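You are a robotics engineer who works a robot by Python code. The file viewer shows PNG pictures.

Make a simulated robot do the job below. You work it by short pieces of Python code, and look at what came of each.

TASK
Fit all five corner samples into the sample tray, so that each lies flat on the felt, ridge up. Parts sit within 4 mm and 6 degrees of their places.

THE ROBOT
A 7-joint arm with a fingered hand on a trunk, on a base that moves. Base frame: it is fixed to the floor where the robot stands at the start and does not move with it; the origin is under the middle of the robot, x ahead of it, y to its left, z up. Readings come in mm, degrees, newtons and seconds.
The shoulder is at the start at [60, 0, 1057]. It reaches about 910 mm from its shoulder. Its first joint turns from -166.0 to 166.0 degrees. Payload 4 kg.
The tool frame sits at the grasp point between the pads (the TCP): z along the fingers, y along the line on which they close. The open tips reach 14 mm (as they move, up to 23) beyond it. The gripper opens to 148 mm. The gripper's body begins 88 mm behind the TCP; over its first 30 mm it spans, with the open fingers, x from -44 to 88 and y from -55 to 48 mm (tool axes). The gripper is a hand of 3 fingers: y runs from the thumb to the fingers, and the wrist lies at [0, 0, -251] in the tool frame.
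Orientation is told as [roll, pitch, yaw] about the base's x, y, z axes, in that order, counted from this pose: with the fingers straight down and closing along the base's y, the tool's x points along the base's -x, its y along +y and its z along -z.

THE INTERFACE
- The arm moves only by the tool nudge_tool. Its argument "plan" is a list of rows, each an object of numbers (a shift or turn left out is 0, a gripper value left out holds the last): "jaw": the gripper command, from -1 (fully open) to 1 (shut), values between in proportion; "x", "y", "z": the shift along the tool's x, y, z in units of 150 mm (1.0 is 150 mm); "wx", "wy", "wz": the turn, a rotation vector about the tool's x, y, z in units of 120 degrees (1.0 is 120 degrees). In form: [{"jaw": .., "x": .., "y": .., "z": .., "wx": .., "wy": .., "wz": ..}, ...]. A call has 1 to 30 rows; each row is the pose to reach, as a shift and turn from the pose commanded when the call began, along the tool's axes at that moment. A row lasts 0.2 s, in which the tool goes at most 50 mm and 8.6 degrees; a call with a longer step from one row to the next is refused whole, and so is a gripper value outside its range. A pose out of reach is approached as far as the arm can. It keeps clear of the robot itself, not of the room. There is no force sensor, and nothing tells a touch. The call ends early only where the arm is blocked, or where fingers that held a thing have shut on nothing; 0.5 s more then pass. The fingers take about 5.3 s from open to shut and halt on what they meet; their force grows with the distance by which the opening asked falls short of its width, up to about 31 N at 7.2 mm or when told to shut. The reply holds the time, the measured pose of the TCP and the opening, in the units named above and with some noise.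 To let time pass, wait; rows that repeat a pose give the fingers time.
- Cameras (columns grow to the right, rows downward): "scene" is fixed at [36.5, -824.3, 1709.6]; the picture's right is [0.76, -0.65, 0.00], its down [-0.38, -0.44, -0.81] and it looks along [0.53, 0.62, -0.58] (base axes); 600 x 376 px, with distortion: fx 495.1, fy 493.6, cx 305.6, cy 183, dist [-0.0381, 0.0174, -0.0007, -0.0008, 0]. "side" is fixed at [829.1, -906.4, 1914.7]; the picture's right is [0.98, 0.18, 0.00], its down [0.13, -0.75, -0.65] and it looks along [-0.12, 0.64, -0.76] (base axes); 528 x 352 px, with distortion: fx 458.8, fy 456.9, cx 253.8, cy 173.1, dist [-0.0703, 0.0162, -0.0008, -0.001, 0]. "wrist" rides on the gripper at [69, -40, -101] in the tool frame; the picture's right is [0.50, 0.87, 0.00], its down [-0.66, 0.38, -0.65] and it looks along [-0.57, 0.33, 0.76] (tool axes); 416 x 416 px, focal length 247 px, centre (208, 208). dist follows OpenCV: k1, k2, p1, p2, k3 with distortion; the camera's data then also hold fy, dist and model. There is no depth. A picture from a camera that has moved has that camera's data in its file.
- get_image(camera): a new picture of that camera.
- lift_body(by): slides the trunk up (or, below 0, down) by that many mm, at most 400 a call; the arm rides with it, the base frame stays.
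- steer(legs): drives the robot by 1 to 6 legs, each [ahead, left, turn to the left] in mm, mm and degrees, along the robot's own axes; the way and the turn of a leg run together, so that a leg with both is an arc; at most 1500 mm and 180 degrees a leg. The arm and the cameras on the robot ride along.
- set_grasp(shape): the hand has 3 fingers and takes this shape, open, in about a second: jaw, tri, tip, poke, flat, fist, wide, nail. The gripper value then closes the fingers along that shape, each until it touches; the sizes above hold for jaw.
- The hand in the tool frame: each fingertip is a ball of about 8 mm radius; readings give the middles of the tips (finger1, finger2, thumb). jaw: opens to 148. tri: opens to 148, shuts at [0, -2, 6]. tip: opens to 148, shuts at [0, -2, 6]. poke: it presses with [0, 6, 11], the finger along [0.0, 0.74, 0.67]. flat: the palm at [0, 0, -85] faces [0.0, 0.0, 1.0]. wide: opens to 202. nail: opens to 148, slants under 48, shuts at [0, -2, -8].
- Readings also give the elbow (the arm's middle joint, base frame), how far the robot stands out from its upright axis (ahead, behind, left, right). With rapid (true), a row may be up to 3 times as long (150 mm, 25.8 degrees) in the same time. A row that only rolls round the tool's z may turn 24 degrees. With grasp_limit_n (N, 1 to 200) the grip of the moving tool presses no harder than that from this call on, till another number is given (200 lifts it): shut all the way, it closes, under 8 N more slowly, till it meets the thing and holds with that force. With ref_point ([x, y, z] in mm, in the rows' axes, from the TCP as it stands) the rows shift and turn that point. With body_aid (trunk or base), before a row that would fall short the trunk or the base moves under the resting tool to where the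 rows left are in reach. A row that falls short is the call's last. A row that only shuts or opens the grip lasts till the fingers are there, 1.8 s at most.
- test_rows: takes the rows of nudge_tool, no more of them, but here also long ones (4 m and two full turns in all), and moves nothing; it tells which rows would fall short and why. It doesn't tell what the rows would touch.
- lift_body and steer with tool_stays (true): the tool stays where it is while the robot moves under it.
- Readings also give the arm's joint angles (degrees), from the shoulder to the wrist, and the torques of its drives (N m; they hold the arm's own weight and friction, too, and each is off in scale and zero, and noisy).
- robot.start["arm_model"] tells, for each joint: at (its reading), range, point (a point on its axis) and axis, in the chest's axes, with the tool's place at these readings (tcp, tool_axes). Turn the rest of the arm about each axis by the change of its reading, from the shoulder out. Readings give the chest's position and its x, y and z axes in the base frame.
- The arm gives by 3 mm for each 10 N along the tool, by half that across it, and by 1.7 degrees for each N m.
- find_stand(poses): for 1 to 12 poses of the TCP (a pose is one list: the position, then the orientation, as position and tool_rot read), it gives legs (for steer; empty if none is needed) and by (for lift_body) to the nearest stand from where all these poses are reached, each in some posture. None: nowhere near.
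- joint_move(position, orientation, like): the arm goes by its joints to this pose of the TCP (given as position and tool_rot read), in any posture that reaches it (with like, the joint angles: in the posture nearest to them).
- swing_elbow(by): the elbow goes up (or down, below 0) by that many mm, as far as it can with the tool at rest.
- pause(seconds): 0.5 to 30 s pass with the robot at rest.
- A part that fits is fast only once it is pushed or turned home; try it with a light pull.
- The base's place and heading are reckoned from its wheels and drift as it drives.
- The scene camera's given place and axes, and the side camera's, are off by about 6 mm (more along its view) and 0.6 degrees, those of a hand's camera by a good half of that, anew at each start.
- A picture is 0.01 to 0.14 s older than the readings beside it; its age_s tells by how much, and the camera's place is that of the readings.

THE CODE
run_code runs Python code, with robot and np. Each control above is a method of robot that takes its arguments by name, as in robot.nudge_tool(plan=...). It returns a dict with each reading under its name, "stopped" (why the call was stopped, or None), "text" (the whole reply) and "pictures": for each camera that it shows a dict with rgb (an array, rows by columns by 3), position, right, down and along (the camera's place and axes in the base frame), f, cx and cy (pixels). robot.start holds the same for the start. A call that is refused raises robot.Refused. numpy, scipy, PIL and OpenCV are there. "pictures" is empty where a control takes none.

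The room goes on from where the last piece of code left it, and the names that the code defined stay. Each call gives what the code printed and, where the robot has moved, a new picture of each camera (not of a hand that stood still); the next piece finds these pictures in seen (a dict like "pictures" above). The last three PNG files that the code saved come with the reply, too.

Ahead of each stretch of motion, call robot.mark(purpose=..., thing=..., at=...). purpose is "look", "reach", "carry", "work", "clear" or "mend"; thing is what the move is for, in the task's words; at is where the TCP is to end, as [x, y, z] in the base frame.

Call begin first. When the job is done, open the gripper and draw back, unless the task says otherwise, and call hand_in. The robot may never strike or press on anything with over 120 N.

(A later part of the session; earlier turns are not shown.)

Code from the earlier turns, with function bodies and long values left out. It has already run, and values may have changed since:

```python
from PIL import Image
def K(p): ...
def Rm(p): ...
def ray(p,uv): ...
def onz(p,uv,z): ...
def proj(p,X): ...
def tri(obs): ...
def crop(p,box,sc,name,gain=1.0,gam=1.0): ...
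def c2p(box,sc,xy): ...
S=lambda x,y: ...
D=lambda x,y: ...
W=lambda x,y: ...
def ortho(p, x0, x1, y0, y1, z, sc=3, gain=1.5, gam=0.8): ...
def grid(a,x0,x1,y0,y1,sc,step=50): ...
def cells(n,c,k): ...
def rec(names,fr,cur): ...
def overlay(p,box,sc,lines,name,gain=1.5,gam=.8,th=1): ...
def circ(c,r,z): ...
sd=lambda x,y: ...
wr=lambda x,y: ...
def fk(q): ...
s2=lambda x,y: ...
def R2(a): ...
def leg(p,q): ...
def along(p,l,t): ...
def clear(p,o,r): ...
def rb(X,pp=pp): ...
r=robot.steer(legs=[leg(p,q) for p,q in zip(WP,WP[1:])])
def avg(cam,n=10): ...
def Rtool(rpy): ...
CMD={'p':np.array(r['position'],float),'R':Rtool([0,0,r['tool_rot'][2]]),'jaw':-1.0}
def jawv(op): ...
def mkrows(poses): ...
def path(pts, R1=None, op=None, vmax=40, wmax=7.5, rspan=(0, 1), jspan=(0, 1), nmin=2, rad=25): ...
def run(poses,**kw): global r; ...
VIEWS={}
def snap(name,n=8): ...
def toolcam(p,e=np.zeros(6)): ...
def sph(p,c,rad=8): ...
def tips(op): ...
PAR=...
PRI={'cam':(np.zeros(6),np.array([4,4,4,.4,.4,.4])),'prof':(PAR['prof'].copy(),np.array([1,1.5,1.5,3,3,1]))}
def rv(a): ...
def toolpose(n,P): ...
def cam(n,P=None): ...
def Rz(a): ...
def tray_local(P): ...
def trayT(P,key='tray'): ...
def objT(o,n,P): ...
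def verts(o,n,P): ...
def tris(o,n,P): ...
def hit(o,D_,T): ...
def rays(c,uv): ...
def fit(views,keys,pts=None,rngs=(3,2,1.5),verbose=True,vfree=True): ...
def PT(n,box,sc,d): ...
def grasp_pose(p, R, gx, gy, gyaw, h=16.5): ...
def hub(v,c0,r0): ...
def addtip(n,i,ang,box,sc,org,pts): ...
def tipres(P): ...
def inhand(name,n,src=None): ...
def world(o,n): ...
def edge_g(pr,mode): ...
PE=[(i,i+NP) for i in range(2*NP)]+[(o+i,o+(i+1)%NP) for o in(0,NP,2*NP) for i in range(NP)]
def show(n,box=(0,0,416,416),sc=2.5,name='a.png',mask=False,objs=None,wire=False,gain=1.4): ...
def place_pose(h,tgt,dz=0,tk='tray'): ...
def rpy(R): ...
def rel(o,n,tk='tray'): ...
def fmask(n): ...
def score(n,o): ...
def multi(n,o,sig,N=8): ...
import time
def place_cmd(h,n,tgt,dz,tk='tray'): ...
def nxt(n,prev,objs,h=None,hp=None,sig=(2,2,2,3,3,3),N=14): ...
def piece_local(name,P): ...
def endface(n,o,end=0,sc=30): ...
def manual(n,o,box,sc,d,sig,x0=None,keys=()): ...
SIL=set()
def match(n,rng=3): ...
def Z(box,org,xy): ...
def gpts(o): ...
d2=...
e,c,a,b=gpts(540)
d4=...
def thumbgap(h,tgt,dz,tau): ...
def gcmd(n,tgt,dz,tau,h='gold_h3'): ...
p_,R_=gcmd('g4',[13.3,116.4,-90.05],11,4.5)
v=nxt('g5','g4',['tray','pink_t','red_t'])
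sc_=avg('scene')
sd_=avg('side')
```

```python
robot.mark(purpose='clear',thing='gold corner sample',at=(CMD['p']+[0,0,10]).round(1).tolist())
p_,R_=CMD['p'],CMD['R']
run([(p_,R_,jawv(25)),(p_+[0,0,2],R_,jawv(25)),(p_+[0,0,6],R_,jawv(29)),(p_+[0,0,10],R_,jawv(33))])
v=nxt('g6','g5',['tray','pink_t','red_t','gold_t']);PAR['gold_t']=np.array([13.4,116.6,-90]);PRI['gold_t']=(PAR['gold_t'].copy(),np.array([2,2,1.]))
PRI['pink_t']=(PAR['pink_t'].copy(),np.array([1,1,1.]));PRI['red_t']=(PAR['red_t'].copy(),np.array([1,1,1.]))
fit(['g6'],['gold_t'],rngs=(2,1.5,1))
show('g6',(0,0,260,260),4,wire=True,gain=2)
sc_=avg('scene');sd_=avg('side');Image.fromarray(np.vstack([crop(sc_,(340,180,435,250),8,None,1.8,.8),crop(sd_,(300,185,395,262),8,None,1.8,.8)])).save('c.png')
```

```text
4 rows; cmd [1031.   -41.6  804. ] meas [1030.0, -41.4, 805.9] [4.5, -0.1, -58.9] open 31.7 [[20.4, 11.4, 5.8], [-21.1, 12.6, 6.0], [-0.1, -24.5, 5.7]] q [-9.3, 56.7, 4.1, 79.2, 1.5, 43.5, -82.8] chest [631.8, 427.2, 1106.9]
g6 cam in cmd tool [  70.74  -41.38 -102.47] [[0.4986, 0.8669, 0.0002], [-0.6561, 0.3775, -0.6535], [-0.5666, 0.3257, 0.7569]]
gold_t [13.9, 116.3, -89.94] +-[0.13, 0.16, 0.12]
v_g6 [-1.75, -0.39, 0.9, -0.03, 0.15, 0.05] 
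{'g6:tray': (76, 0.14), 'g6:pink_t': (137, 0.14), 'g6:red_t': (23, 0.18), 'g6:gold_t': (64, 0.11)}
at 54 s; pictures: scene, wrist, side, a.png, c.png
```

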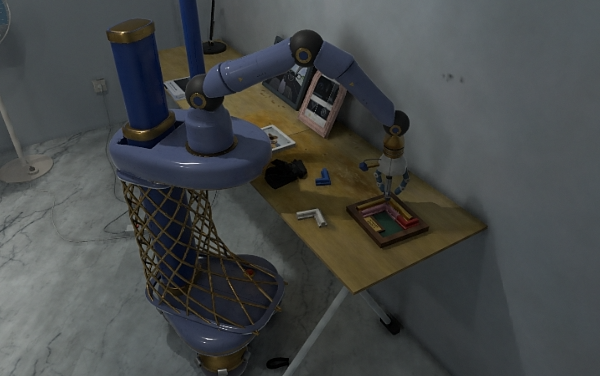

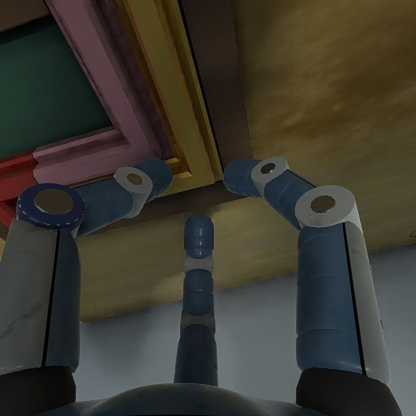

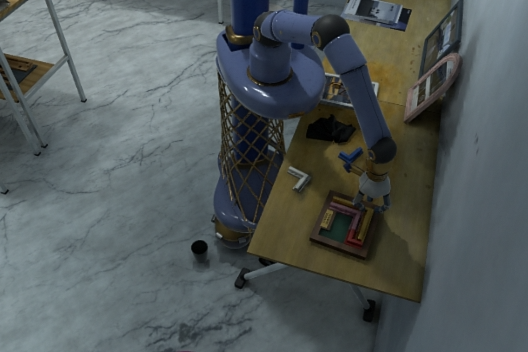

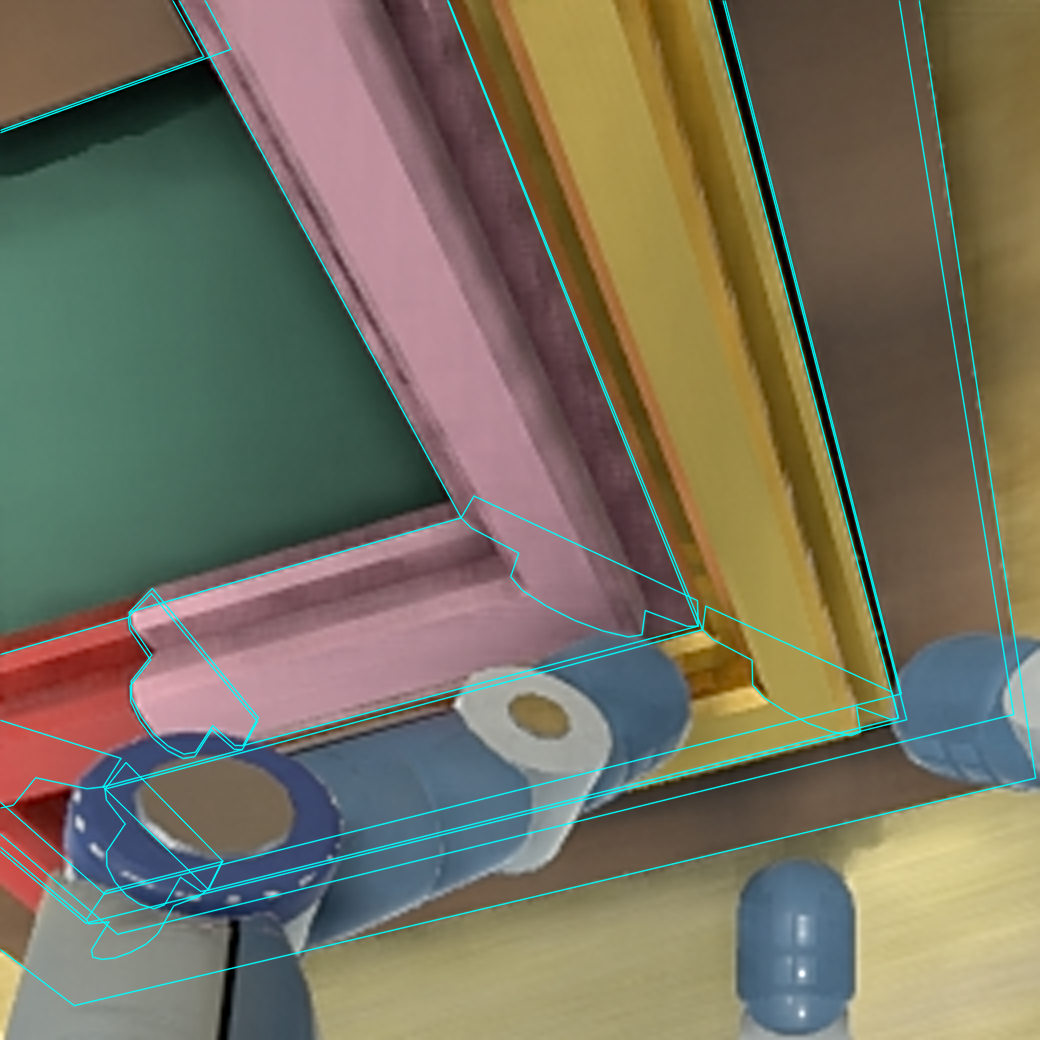

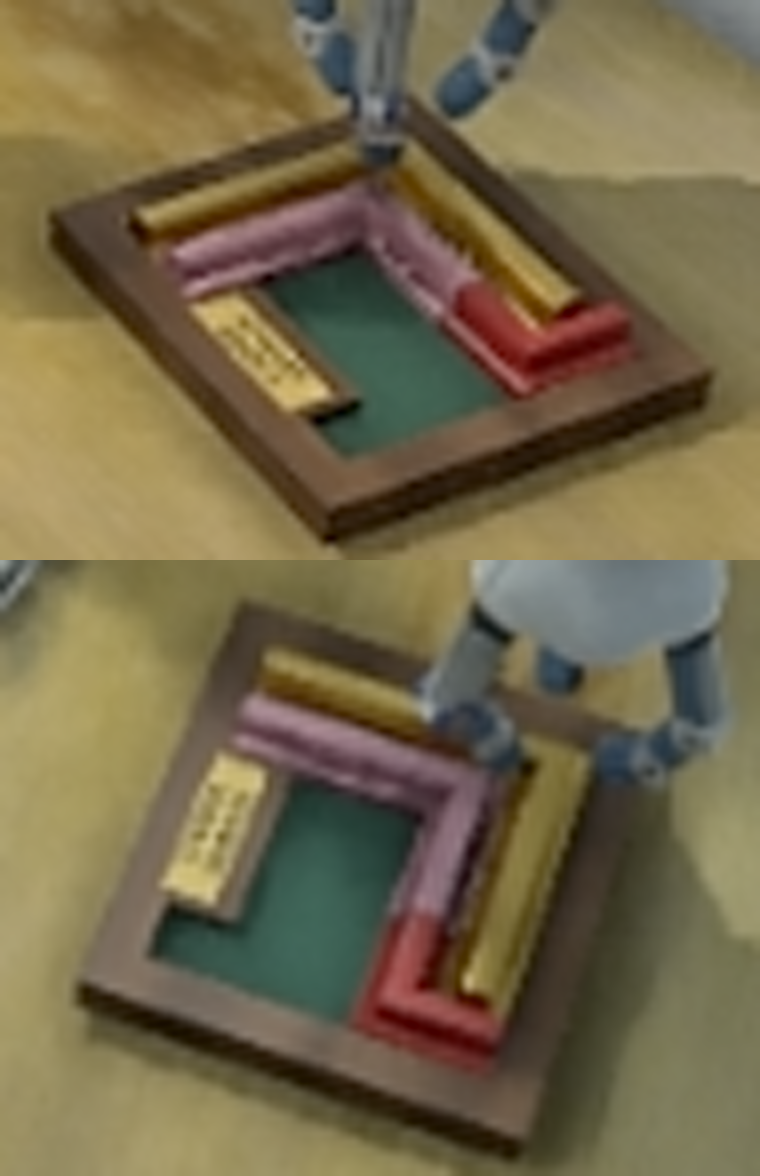

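```python
print([onz(cam('g1'),c2p((0,0),2.5,uv),754.6).round() for uv in((205,757),(320,760),(415,795),(447,845))])
gp,gR=grasp_pose(*objT('blue',None,PAR),33,-4.8,180,h=11)
PAR['v_x']=np.array([-.7,-.6,.6,0,0,0]);gp=gp-PAR['v_x'][:3]
ps=path([CMD['p']+[0,0,24],gp+[0,0,52],gp+[0,0,20]],gR,op=38,vmax=32,rspan=(.05,.9),rad=24)
print(len(ps),robot.test_rows(plan=mkrows(ps))['text'])
robot.mark(purpose='reach',thing='blue corner sample',at=gp.round(1).tolist())
run(ps);nxt('b1','g6',['blue','tray','gold_t','pink_t','red_t']);PAR['v_b1']=PAR['v_x'].copy()
PRI['blue']=(PAR['blue'].copy(),np.array([1,1,1.]))
fit(['b1'],['blue'],rngs=(4,3,2,1.5,1))
show('b1',wire=True,gain=1.8);
```

```text
[array([974., 329., 755.]), array([955., 281., 755.]), array([910., 254., 755.]), array([849., 262., 755.])]
13 every row is in reach
fingertips at the last pose, as now bent (base frame): [[1010.0, 211.0, 786.0], [987.0, 177.0, 786.0], [969.0, 214.0, 786.0]]
13 rows; cmd [989.8 201.3 791. ] meas [989.6, 200.2, 792.1] [-0.1, -0.1, -124.1] open 36.5 [[22.6, 13.6, 5.8], [-23.7, 13.9, 6.3], [0.2, -26.8, 6.0]] q [-44.2, 40.6, -11.0, 123.2, 23.2, 18.2, -14.5] chest [631.8, 427.2, 1106.7]
b1 cam in cmd tool [  67.69  -39.46 -102.79] [[0.5006, 0.8657, 0.003], [-0.6543, 0.3806, -0.6535], [-0.5668, 0.3252, 0.7569]]
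blue [966.45, 176.63, 55.4] +-[0.41, 0.31, 0.22]
v_b1 [-0.34, -1.42, 0.53, 0.06, 0.13, 0.11] 
{'b1:blue': (89, 0.17), 'b1:tray': (146, 0.17), 'b1:gold_t': (32, 0.15), 'b1:pink_t': (18, 0.12)}
at 57 s; pictures: scene, wrist, side, a.png
```

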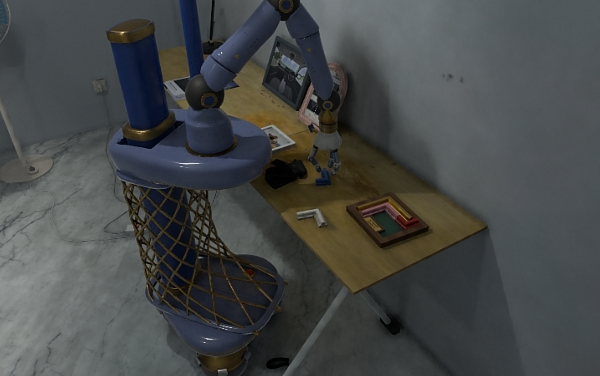

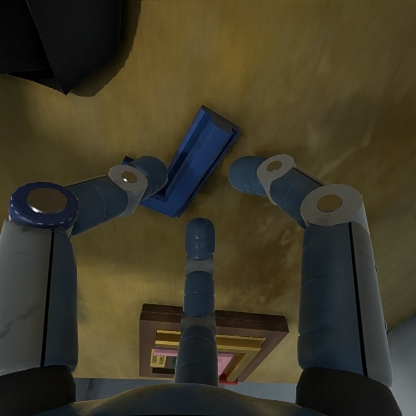

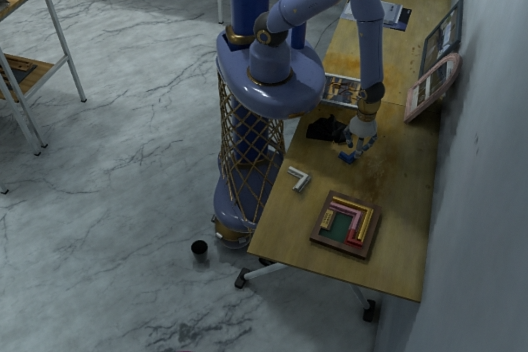

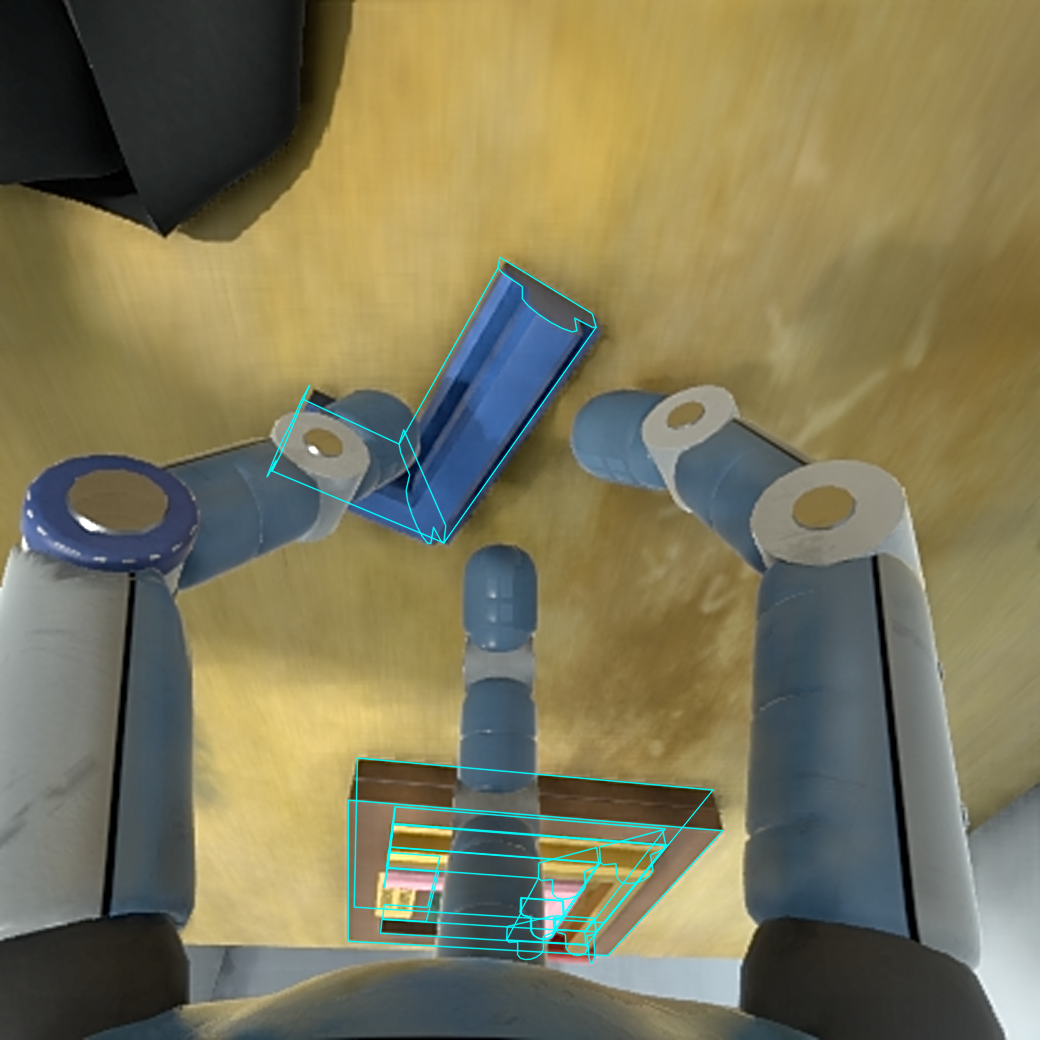

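```python
gp,gR=grasp_pose(*objT('blue',None,PAR),33,-4.8,180,h=11);gp=gp-PAR['v_b1'][:3]
robot.mark(purpose='reach',thing='blue corner sample',at=gp.round(1).tolist())
ps=path([gp],gR,op=36,vmax=10);ps+=[(gp,gR,jawv(8))]
run(ps,grasp_limit_n=11);print(r['joint torques'])
nxt('b2','b1',['blue_h','tray','gold_t','pink_t']);inhand('blue_h','b2');PRI['blue_h']=(PAR['blue_h'].copy(),np.array([3,3,.5,.3,.3,3]))
fit(['b2'],['blue_h'],rngs=(3,2,1.5,1));print(world('blue_h','b2'))
show('b2',(95,90,295,260),5,wire=True,gain=2);crop(VIEWS['b2'],(95,90,295,260),5,'b.png',2.2,.7);
```

```text
5 rows; cmd [989.5 202.5 771.1] meas [989.3, 201.7, 772.7] [0.0, 0.0, -124.6] open 19.1 [[8.0, 6.4, 1.6], [-5.6, 7.2, 0.7], [0.7, -16.7, 5.1]] q [-42.9, 43.6, -9.2, 122.7, 24.1, 15.5, -14.8] chest [631.8, 427.2, 1106.7]
[-0.93, -13.74, -0.96, -0.97, 0.01, 0.12, 0.1]
b2 cam in cmd tool [  68.76  -41.59 -103.01] [[0.5002, 0.8659, 0.001], [-0.6545, 0.3789, -0.6543], [-0.5669, 0.3266, 0.7563]]
blue_h [34.49, -4.19, -17.79, 0.04, 0.06, 179.49] +-[0.16, 0.16, 0.21, 0.26, 0.27, 0.17]
v_b2 [-0.23, -1.26, 1.0, -0.11, 0.12, 0.05] 
{'b2:blue_h': (68, 0.14), 'b2:tray': (90, 0.13), 'b2:gold_t': (17, 0.14), 'b2:pink_t': (11, 0.25)}
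(array([966.21, 175.17, 754.39]), array([-1.000e-02,  9.000e-02,  5.494e+01]))
at 59 s; pictures: scene, wrist, side, a.png, b.png
```

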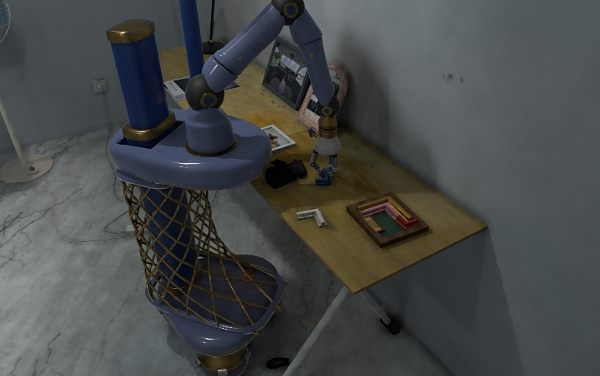

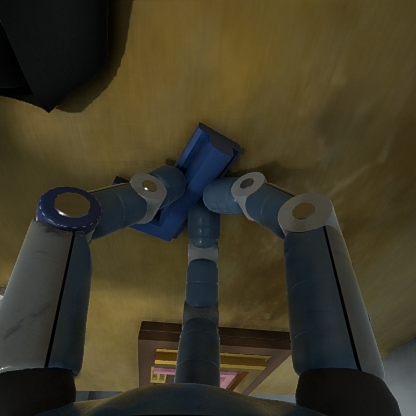

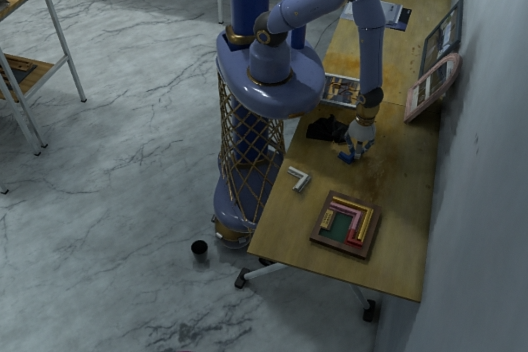

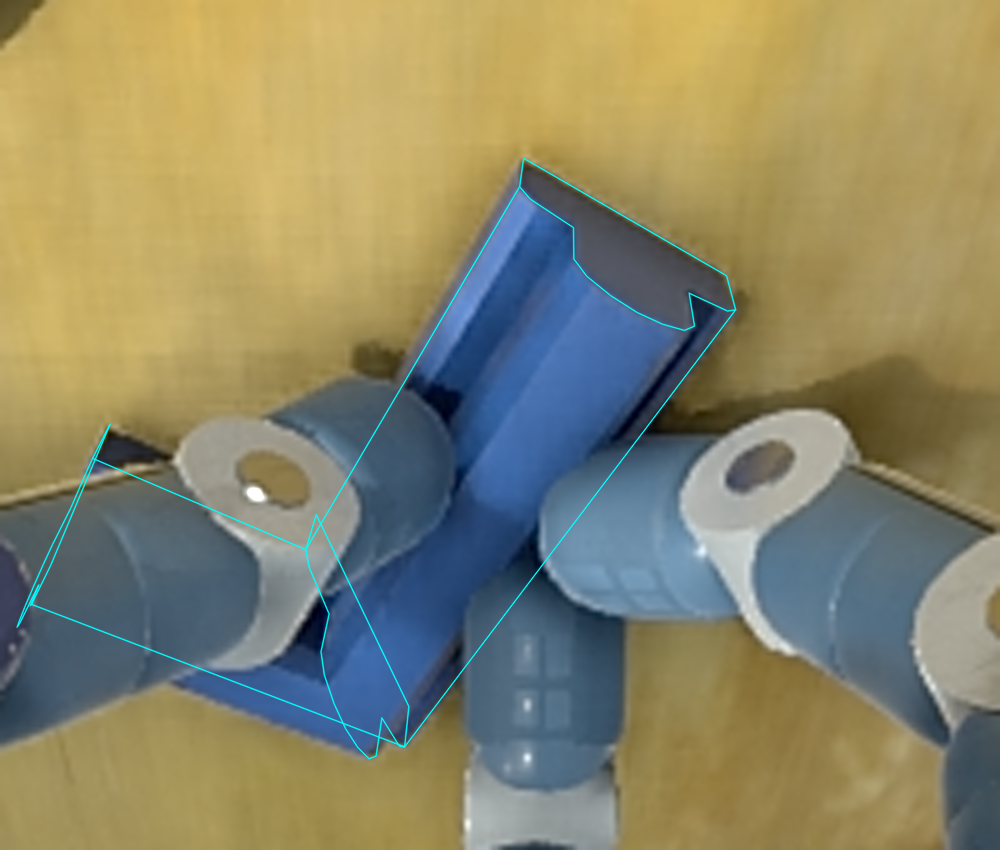

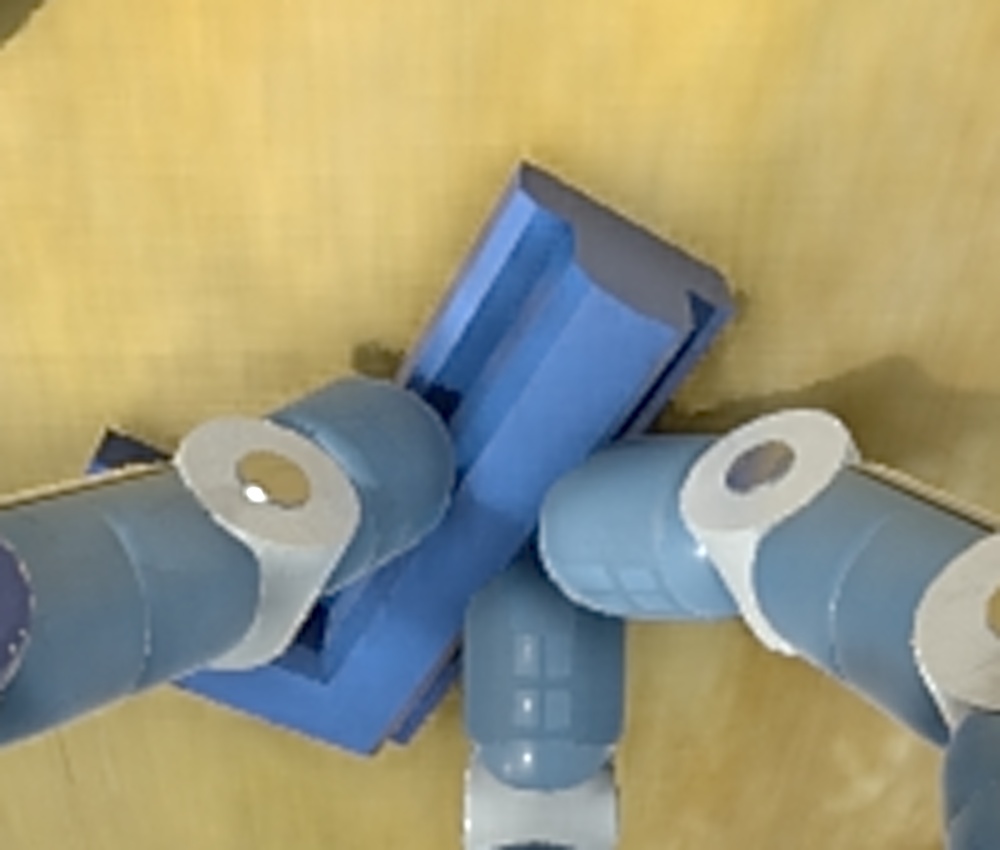

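```python
p_,R_=place_cmd('blue_h','r5',[66.3,38.6,0],25);print(p_,rpy(R_))
ps=path([CMD['p']+[0,0,56],p_+[0,0,18],p_],R_,vmax=24,wmax=8,rspan=(.09,.95),rad=22)
print(len(ps),robot.test_rows(plan=mkrows(ps))['text'])
robot.mark(purpose='carry',thing='blue corner sample',at=(p_-[0,0,25]).round(1).tolist())
run(ps);nxt('b3','r5',['blue_h2','tray','pink_t','red_t','gold_t','white'],'blue_h2','blue_h',sig=(2,2,1,5,5,3))
print(r['elbow'])
show('b3',wire=True,gain=2);crop(VIEWS['b3'],(95,90,295,260),5,'b.png',2.2,.7);
```

```text
[ 933.35233762 -105.14805427  808.85742638] [-0.19 -0.19 76.71]
25 every row is in reach
fingertips at the last pose, as now bent (base frame): [[923.0, -112.0, 808.0], [926.0, -98.0, 808.0], [948.0, -109.0, 805.0]]
25 rows; cmd [ 933.4 -105.1  808.9] meas [930.9, -106.8, 811.4] [-0.1, 0.1, 76.6] open 18.6 [[7.2, 6.7, 1.7], [-5.6, 7.2, 0.7], [0.8, -17.4, 7.3]] q [-30.4, 67.6, -49.3, 80.0, 55.7, 58.2, 100.0] chest [632.1, 427.2, 1107.1]
b3 cam in cmd tool [  69.99  -37.35 -103.64] [[0.4993, 0.8664, -0.0024], [-0.6576, 0.3772, -0.6521], [-0.5641, 0.3272, 0.7581]]
[916.6, 182.4, 1213.0]
at 65 s; pictures: scene, wrist, side, a.png, b.png
```

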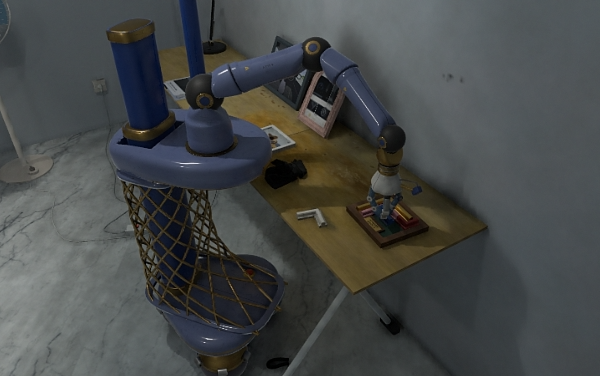

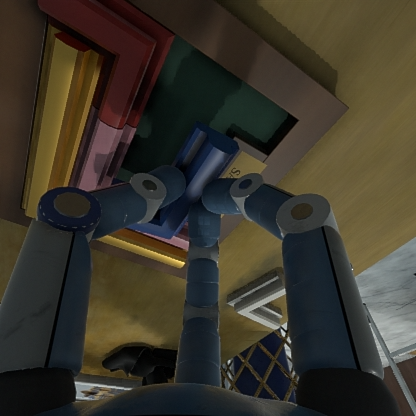

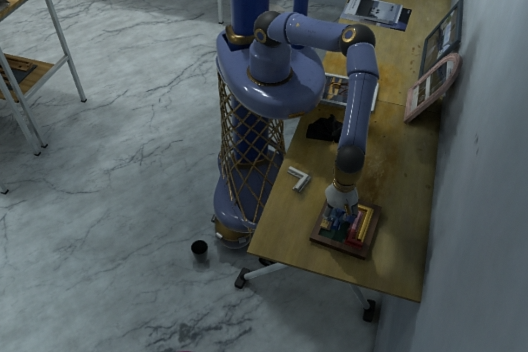

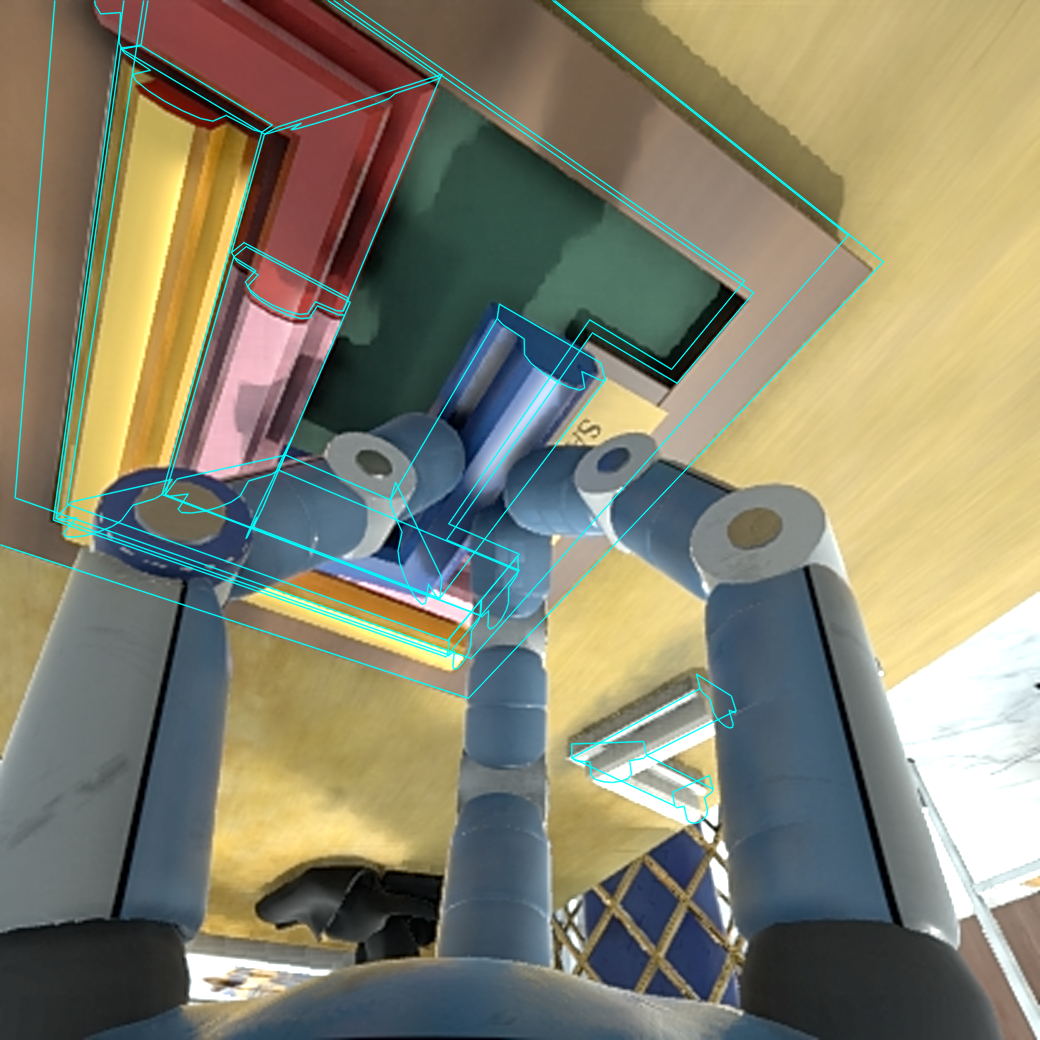

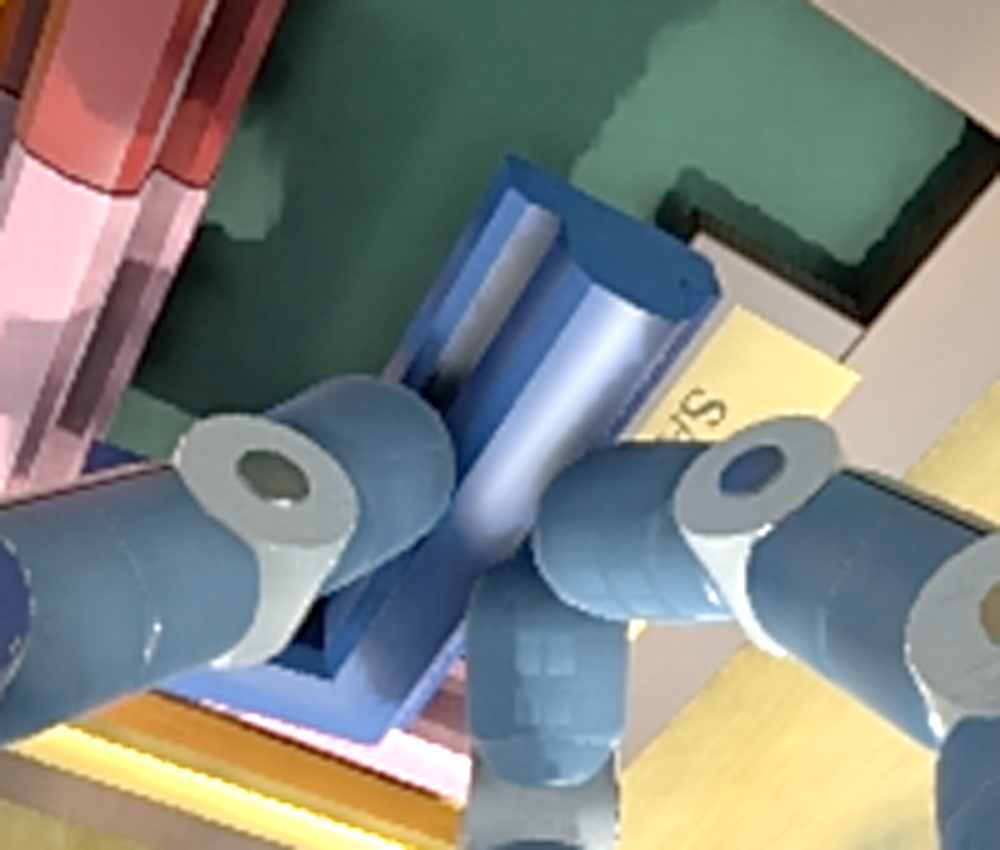

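```python
manual('b3','blue_h2',(95,90),5,[(0,(508,155)),(1,(512,187)),(14,(712,263)),(13,(720,293)),(30,(100,438)),(24,(380,741)),(19,(329,677))],[2,2,1,6,4,3],PAR['blue_h']+[0,0,0,6,0,0])
SIL|={('b3','red_t'),('b3','pink_t'),('b3','blue_h2')}
fit(['b3'],[],PT('b3',(0,0),2.5,{'tray':{17:(874,267),5:(749,296),3:(588,342)}}),verbose=False)
fit(['b3'],[],rngs=(2,1.5),verbose=False)
fit(['b3'],['blue_h2','red_t','pink_t','gold_t'],rngs=(1.5,1,1));print(rel('blue_h2','b3'))
show('b3',(0,0,360,340),3,gain=2);show('b3',(95,90,295,260),5,'b.png',wire=True,gain=2,objs=['blue_h2','tray']);
```

```text
blue_h2 [ 3.4850e+01 -4.4700e+00 -1.8690e+01 -5.6100e+00 -6.0000e-02  1.8057e+02] res [-0.1  0.7 -1.   0.7 -0.2 -1.2  2.2  1.2 -1.1  1.9  0.3  5.4 -0.  -8.6
  0.2 -0.1 -0.9 -1.9 -0.   0.4]
blue_h2 [34.62, -5.42, -19.07, -5.28, 0.14, 179.94] +-[0.25, 0.21, 0.24, 1.07, 0.53, 0.26]
red_t [141.86, 90.45, 90.29] +-[0.16, 0.17, 0.14]
pink_t [38.93, 89.84, -90.03] +-[0.39, 0.25, 0.26]
gold_t [13.73, 116.19, -90.0] +-[0.29, 0.21, 0.12]
v_b3 [-0.44, -2.26, 0.36, 0.03, 0.15, 0.13] 
{'b3:blue_h2': (57, 0.09), 'b3:tray': (135, 0.31), 'b3:pink_t': (51, 0.11), 'b3:red_t': (99, 0.09), 'b3:gold_t': (41, 0.08), 'b3:white': (104, 0.13)}
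(array([68.14, 39.43, 24.09]), array([5.32, 0.04, 0.8 ]))
at 65 s; pictures: a.png, b.png
```

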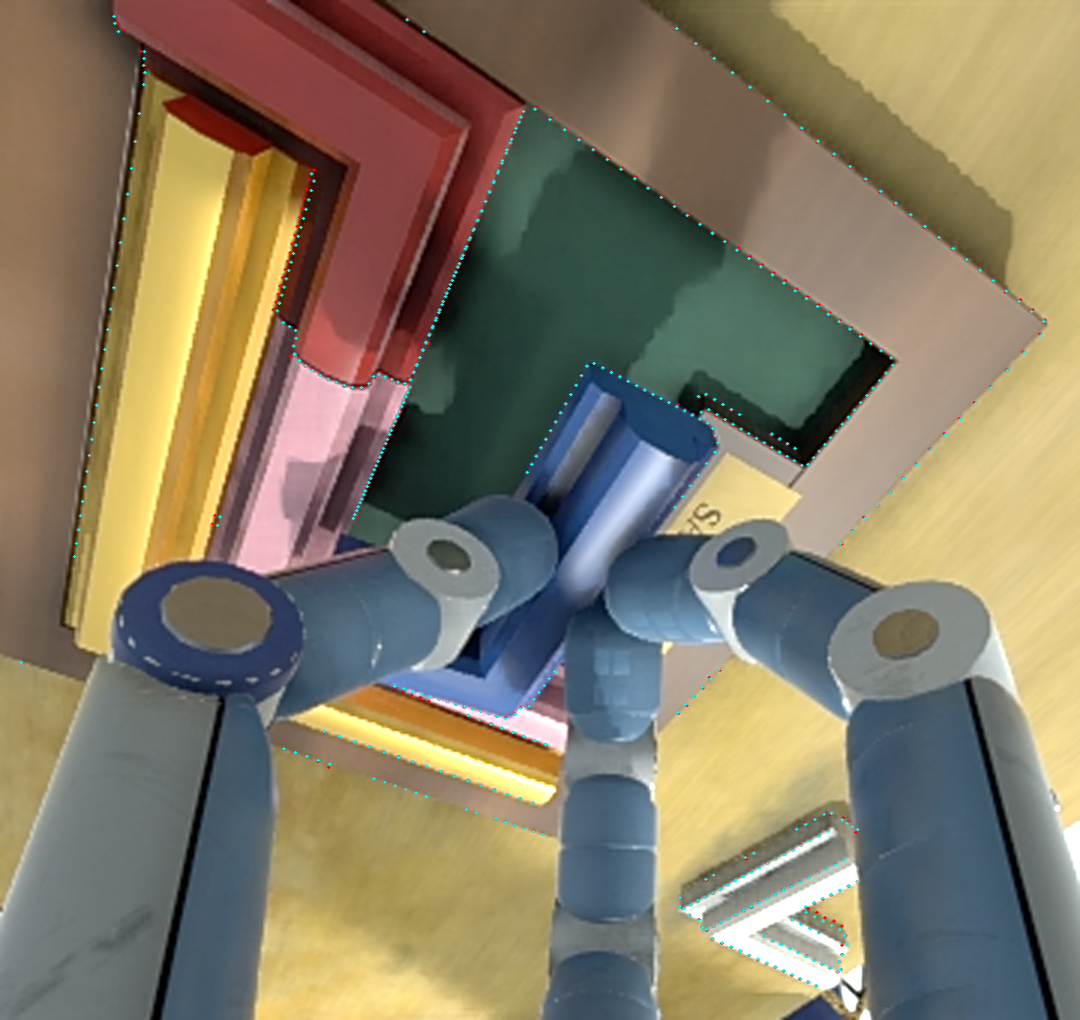

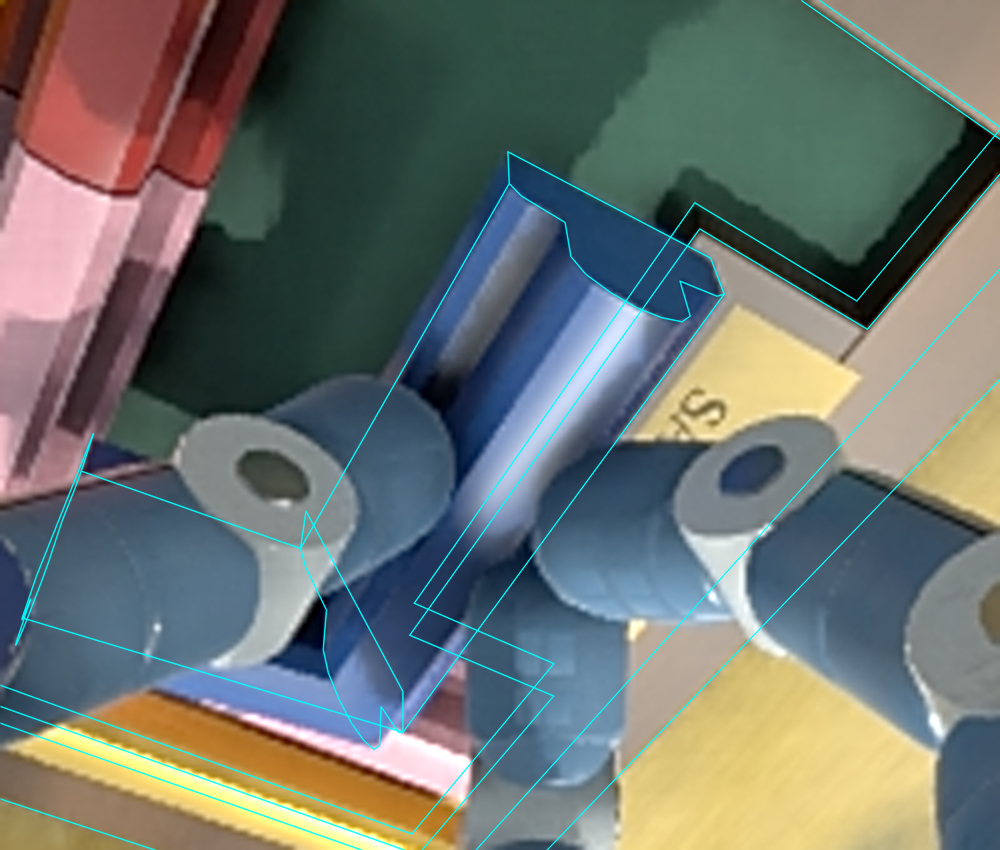

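```python
for n in('p5','p6','p7','r3','r4','r5','b3'):
    VIEWS[n]['objs']=[o for o in VIEWS[n]['objs'] if o not in('white','red')]
for n in('p7','r3','r4','r5','g4'):
    VIEWS[n]['objs']=[{'pink_t':'pink_t0','red_t':'red_t0'}.get(o,o) for o in VIEWS[n]['objs']]
PAR['pink_t0']=np.array([39.57,90.21,-90.22]);PAR['red_t0']=np.array([142.63,90.67,90.08])
for k in('pink_t0','red_t0'): PRI[k]=(PAR[k].copy(),np.ones(3)*2)
VS=np.array([1.2,1.2,.7,.15,.15,.25]);t0=time.time()
fit(['p1','p2','p5','p7','r3','r5','g4','g6','b3'],['cam','tr','prof','pex','tdim','pink','red','white','pink_h2','pink_t0','red_t0','pink_t','red_t','gold_t','blue_h2'],rngs=(1.5,1));print(rel('blue_h2','b3'),time.time()-t0)
show('b3',(130,10,360,200),4.8,gain=2);
```

```text
cam [3.86, 3.19, -2.22, -0.1, -0.3, 0.09] +-[0.2, 0.2, 0.34, 0.06, 0.07, 0.06]
tr [8.89, 5.9] +-[0.18, 0.43]
prof [12.65, 7.37, 6.66, 16.26, 19.9, 26.0] +-[0.03, 0.09, 0.03, 0.1, 0.13, 0.09]
pex [-0.46, 0.29] +-[0.17, 0.05]
tdim [155.83, 129.55, 19.19, 18.81, 11.32, 52.35, 129.13, 25.87] +-[0.3, 0.25, 0.05, 0.13, 0.13, 0.29, 0.26, 0.1]
pink [757.12, -24.72, -92.56] +-[0.35, 0.33, 0.09]
red [747.97, -192.72, -79.54] +-[0.38, 0.46, 0.27]
white [830.44, 71.22, 155.4] +-[0.31, 0.32, 0.14]
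pink_h2 [-39.42, -5.38, -19.23, -5.0, 0.04, -0.08] +-[0.17, 0.18, 0.38, 0.25, 0.2, 0.09]
pink_t0 [39.52, 90.16, -90.21] +-[0.1, 0.19, 0.06]
red_t0 [142.61, 90.46, 90.3] +-[0.31, 0.22, 0.23]
pink_t [39.06, 89.88, -90.08] +-[0.15, 0.2, 0.12]
red_t [141.71, 90.37, 90.25] +-[0.3, 0.2, 0.14]
gold_t [13.92, 116.12, -90.01] +-[0.12, 0.26, 0.1]
blue_h2 [34.55, -5.5, -19.12, -5.69, 0.22, 179.98] +-[0.33, 0.23, 0.33, 1.02, 0.56, 0.26]
v_p1 [0.07, 0.47, -0.18, -0.03, 0.15, -0.03] 
v_p2 [-0.62, 0.96, 0.24, 0.08, 0.18, 0.1] 
v_p5 [0.25, -0.22, -0.55, -0.09, -0.08, 0.08] 
v_p7 [-0.22, -0.63, 0.09, -0.17, 0.1, -0.02] 
v_r3 [-0.32, 0.0, -0.51, 0.05, -0.03, -0.04] 
v_r5 [-0.08, -0.0, -0.2, -0.06, 0.13, -0.21] 
v_g4 [-1.56, -0.57, 0.52, 0.05, 0.08, 0.18] 
v_g6 [-1.6, -0.54, 0.15, -0.06, -0.03, -0.04] 
v_b3 [-0.51, -1.92, -0.05, 0.03, 0.06, 0.09] 
{'p1:tray': (164, 0.1), 'p1:pink': (162, 0.07), 'p1:red': (74, 0.13), 'p1:white': (108, 0.06), 'p2:pink': (168, 0.08), 'p2:red': (103, 0.15), 'p2:tray': (104, 0.11), 'p2:white': (81, 0.08), 'p5:pink_h2': (150, 0.08), 'p5:tray': (215, 0.12), 'p7:pink_t0': (157, 0.11), 'p7:tray': (236, 0.11), 'r3:tray': (260, 0.17), 'r3:pink_t0': (77, 0.26), 'r5:red_t0': (66, 0.17), 'r5:pink_t0': (74, 0.09), 'r5:tray': (262, 0.14), 'g4:tray': (76, 0.19), 'g4:pink_t0': (119, 0.09), 'g4:red_t0': (29, 0.08), 'g6:tray': (76, 0.12), 'g6:pink_t': (136, 0.1), 'g6:red_t': (23, 0.13), 'g6:gold_t': (52, 0.08), 'b3:blue_h2': (59, 0.11), 'b3:tray': (141, 0.14), 'b3:pink_t': (35, 0.09), 'b3:red_t': (100, 0.11), 'b3:gold_t': (42, 0.09)}
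(array([67.9 , 39.42, 23.88]), array([ 5.82, -0.01,  0.8 ])) 14.569864749908447
at 65 s; pictures: a.png
```

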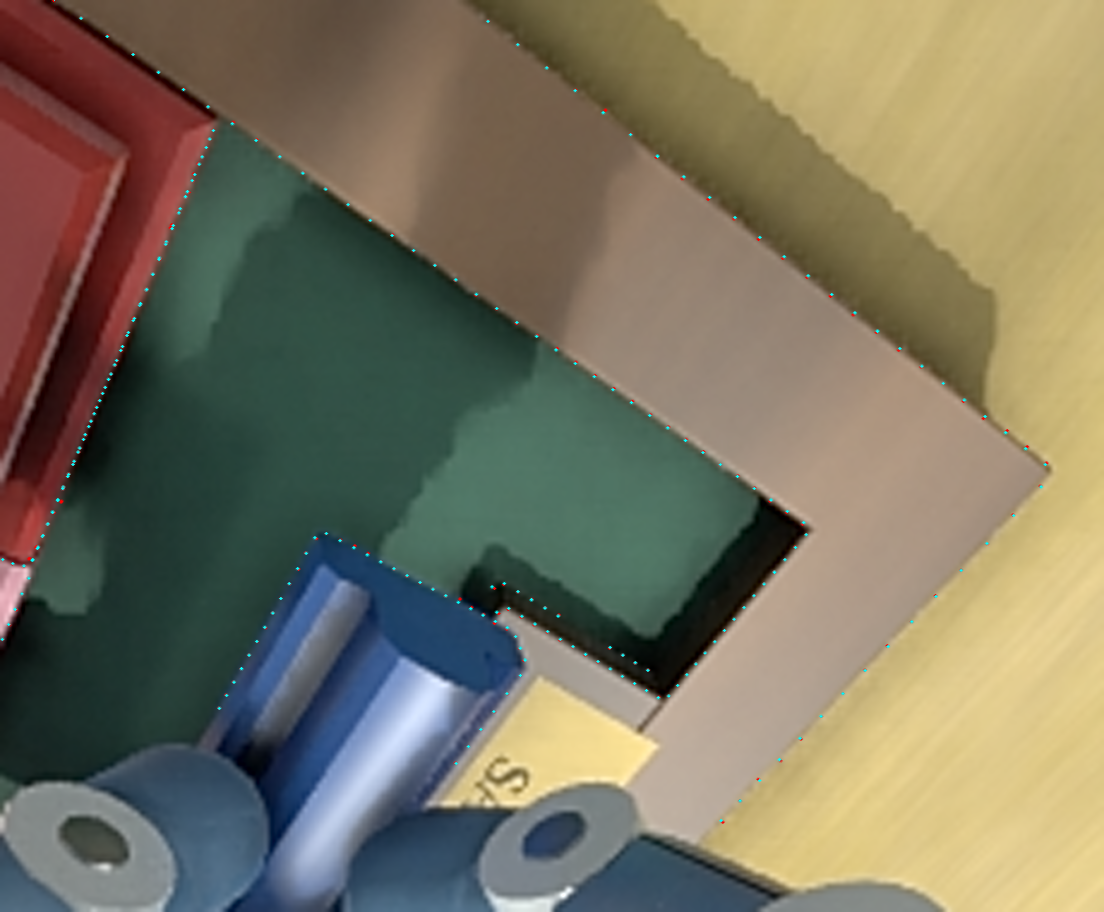

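```python
p_,R_=place_cmd('blue_h2','b3',[66.0,39.1,0],3)
robot.mark(purpose='carry',thing='blue corner sample',at=(p_-[0,0,3]).round(1).tolist())
run(path([p_+[0,0,12],p_],R_,vmax=3.2,wmax=2.5,rspan=(0,.45),rad=2))
v=nxt('b4','b3',['blue_h3','tray','pink_t1','red_t1','gold_t1'],'blue_h3','blue_h2',sig=(1,1,1,2,2,2))
def fork(a,b): PAR[b]=PAR[a].copy();PRI[b]=(PAR[a].copy(),np.array([.7,.7,.7]))
for k in('pink_t','red_t','gold_t'): fork(k,k+'1')
SIL|={('b4',o) for o in v['objs']}
fit(['b4'],['blue_h3','pink_t1','red_t1','gold_t1'],rngs=(2,1.5,1));print(rel('blue_h3','b4'),r['joint torques'])
show('b4',(65,70,315,280),4,wire=True,gain=2,objs=['blue_h3','tray']);crop(v,(65,70,315,280),4,'b.png',2.2,.7);
```

```text
9 rows; cmd [ 934.9 -103.5  788.4] meas [933.5, -103.8, 790.2] [5.4, -0.2, 75.8] open 18.6 [[7.2, 6.7, 1.7], [-5.6, 7.2, 0.7], [0.8, -17.4, 7.3]] q [-30.9, 72.8, -50.4, 73.7, 52.4, 61.7, 107.1] chest [631.9, 427.1, 1107.1]
b4 cam in cmd tool [  69.33  -37.19 -103.66] [[0.4974, 0.8675, 0.0021], [-0.6556, 0.3775, -0.654], [-0.5681, 0.3239, 0.7565]]
blue_h3 [34.53, -5.61, -18.7, -5.85, -0.26, 179.85] +-[0.22, 0.16, 0.22, 0.66, 0.47, 0.21]
pink_t1 [39.32, 90.37, -89.75] +-[0.3, 0.29, 0.25]
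red_t1 [141.96, 90.35, 89.96] +-[0.15, 0.18, 0.16]
gold_t1 [14.01, 116.13, -89.76] +-[0.43, 0.48, 0.25]
v_b4 [0.01, -1.09, 0.06, 0.27, -0.03, 0.01] 
{'b4:blue_h3': (59, 0.08), 'b4:tray': (143, 0.21), 'b4:pink_t1': (40, 0.07), 'b4:red_t1': (87, 0.23), 'b4:gold_t1': (23, 0.05)}
(array([65.02, 39.61,  3.69]), array([ 0.19,  0.73, -0.23])) [-0.34, -18.89, -5.6, -2.47, 0.02, -0.16, 0.04]
at 67 s; pictures: scene, wrist, side, a.png, b.png
```

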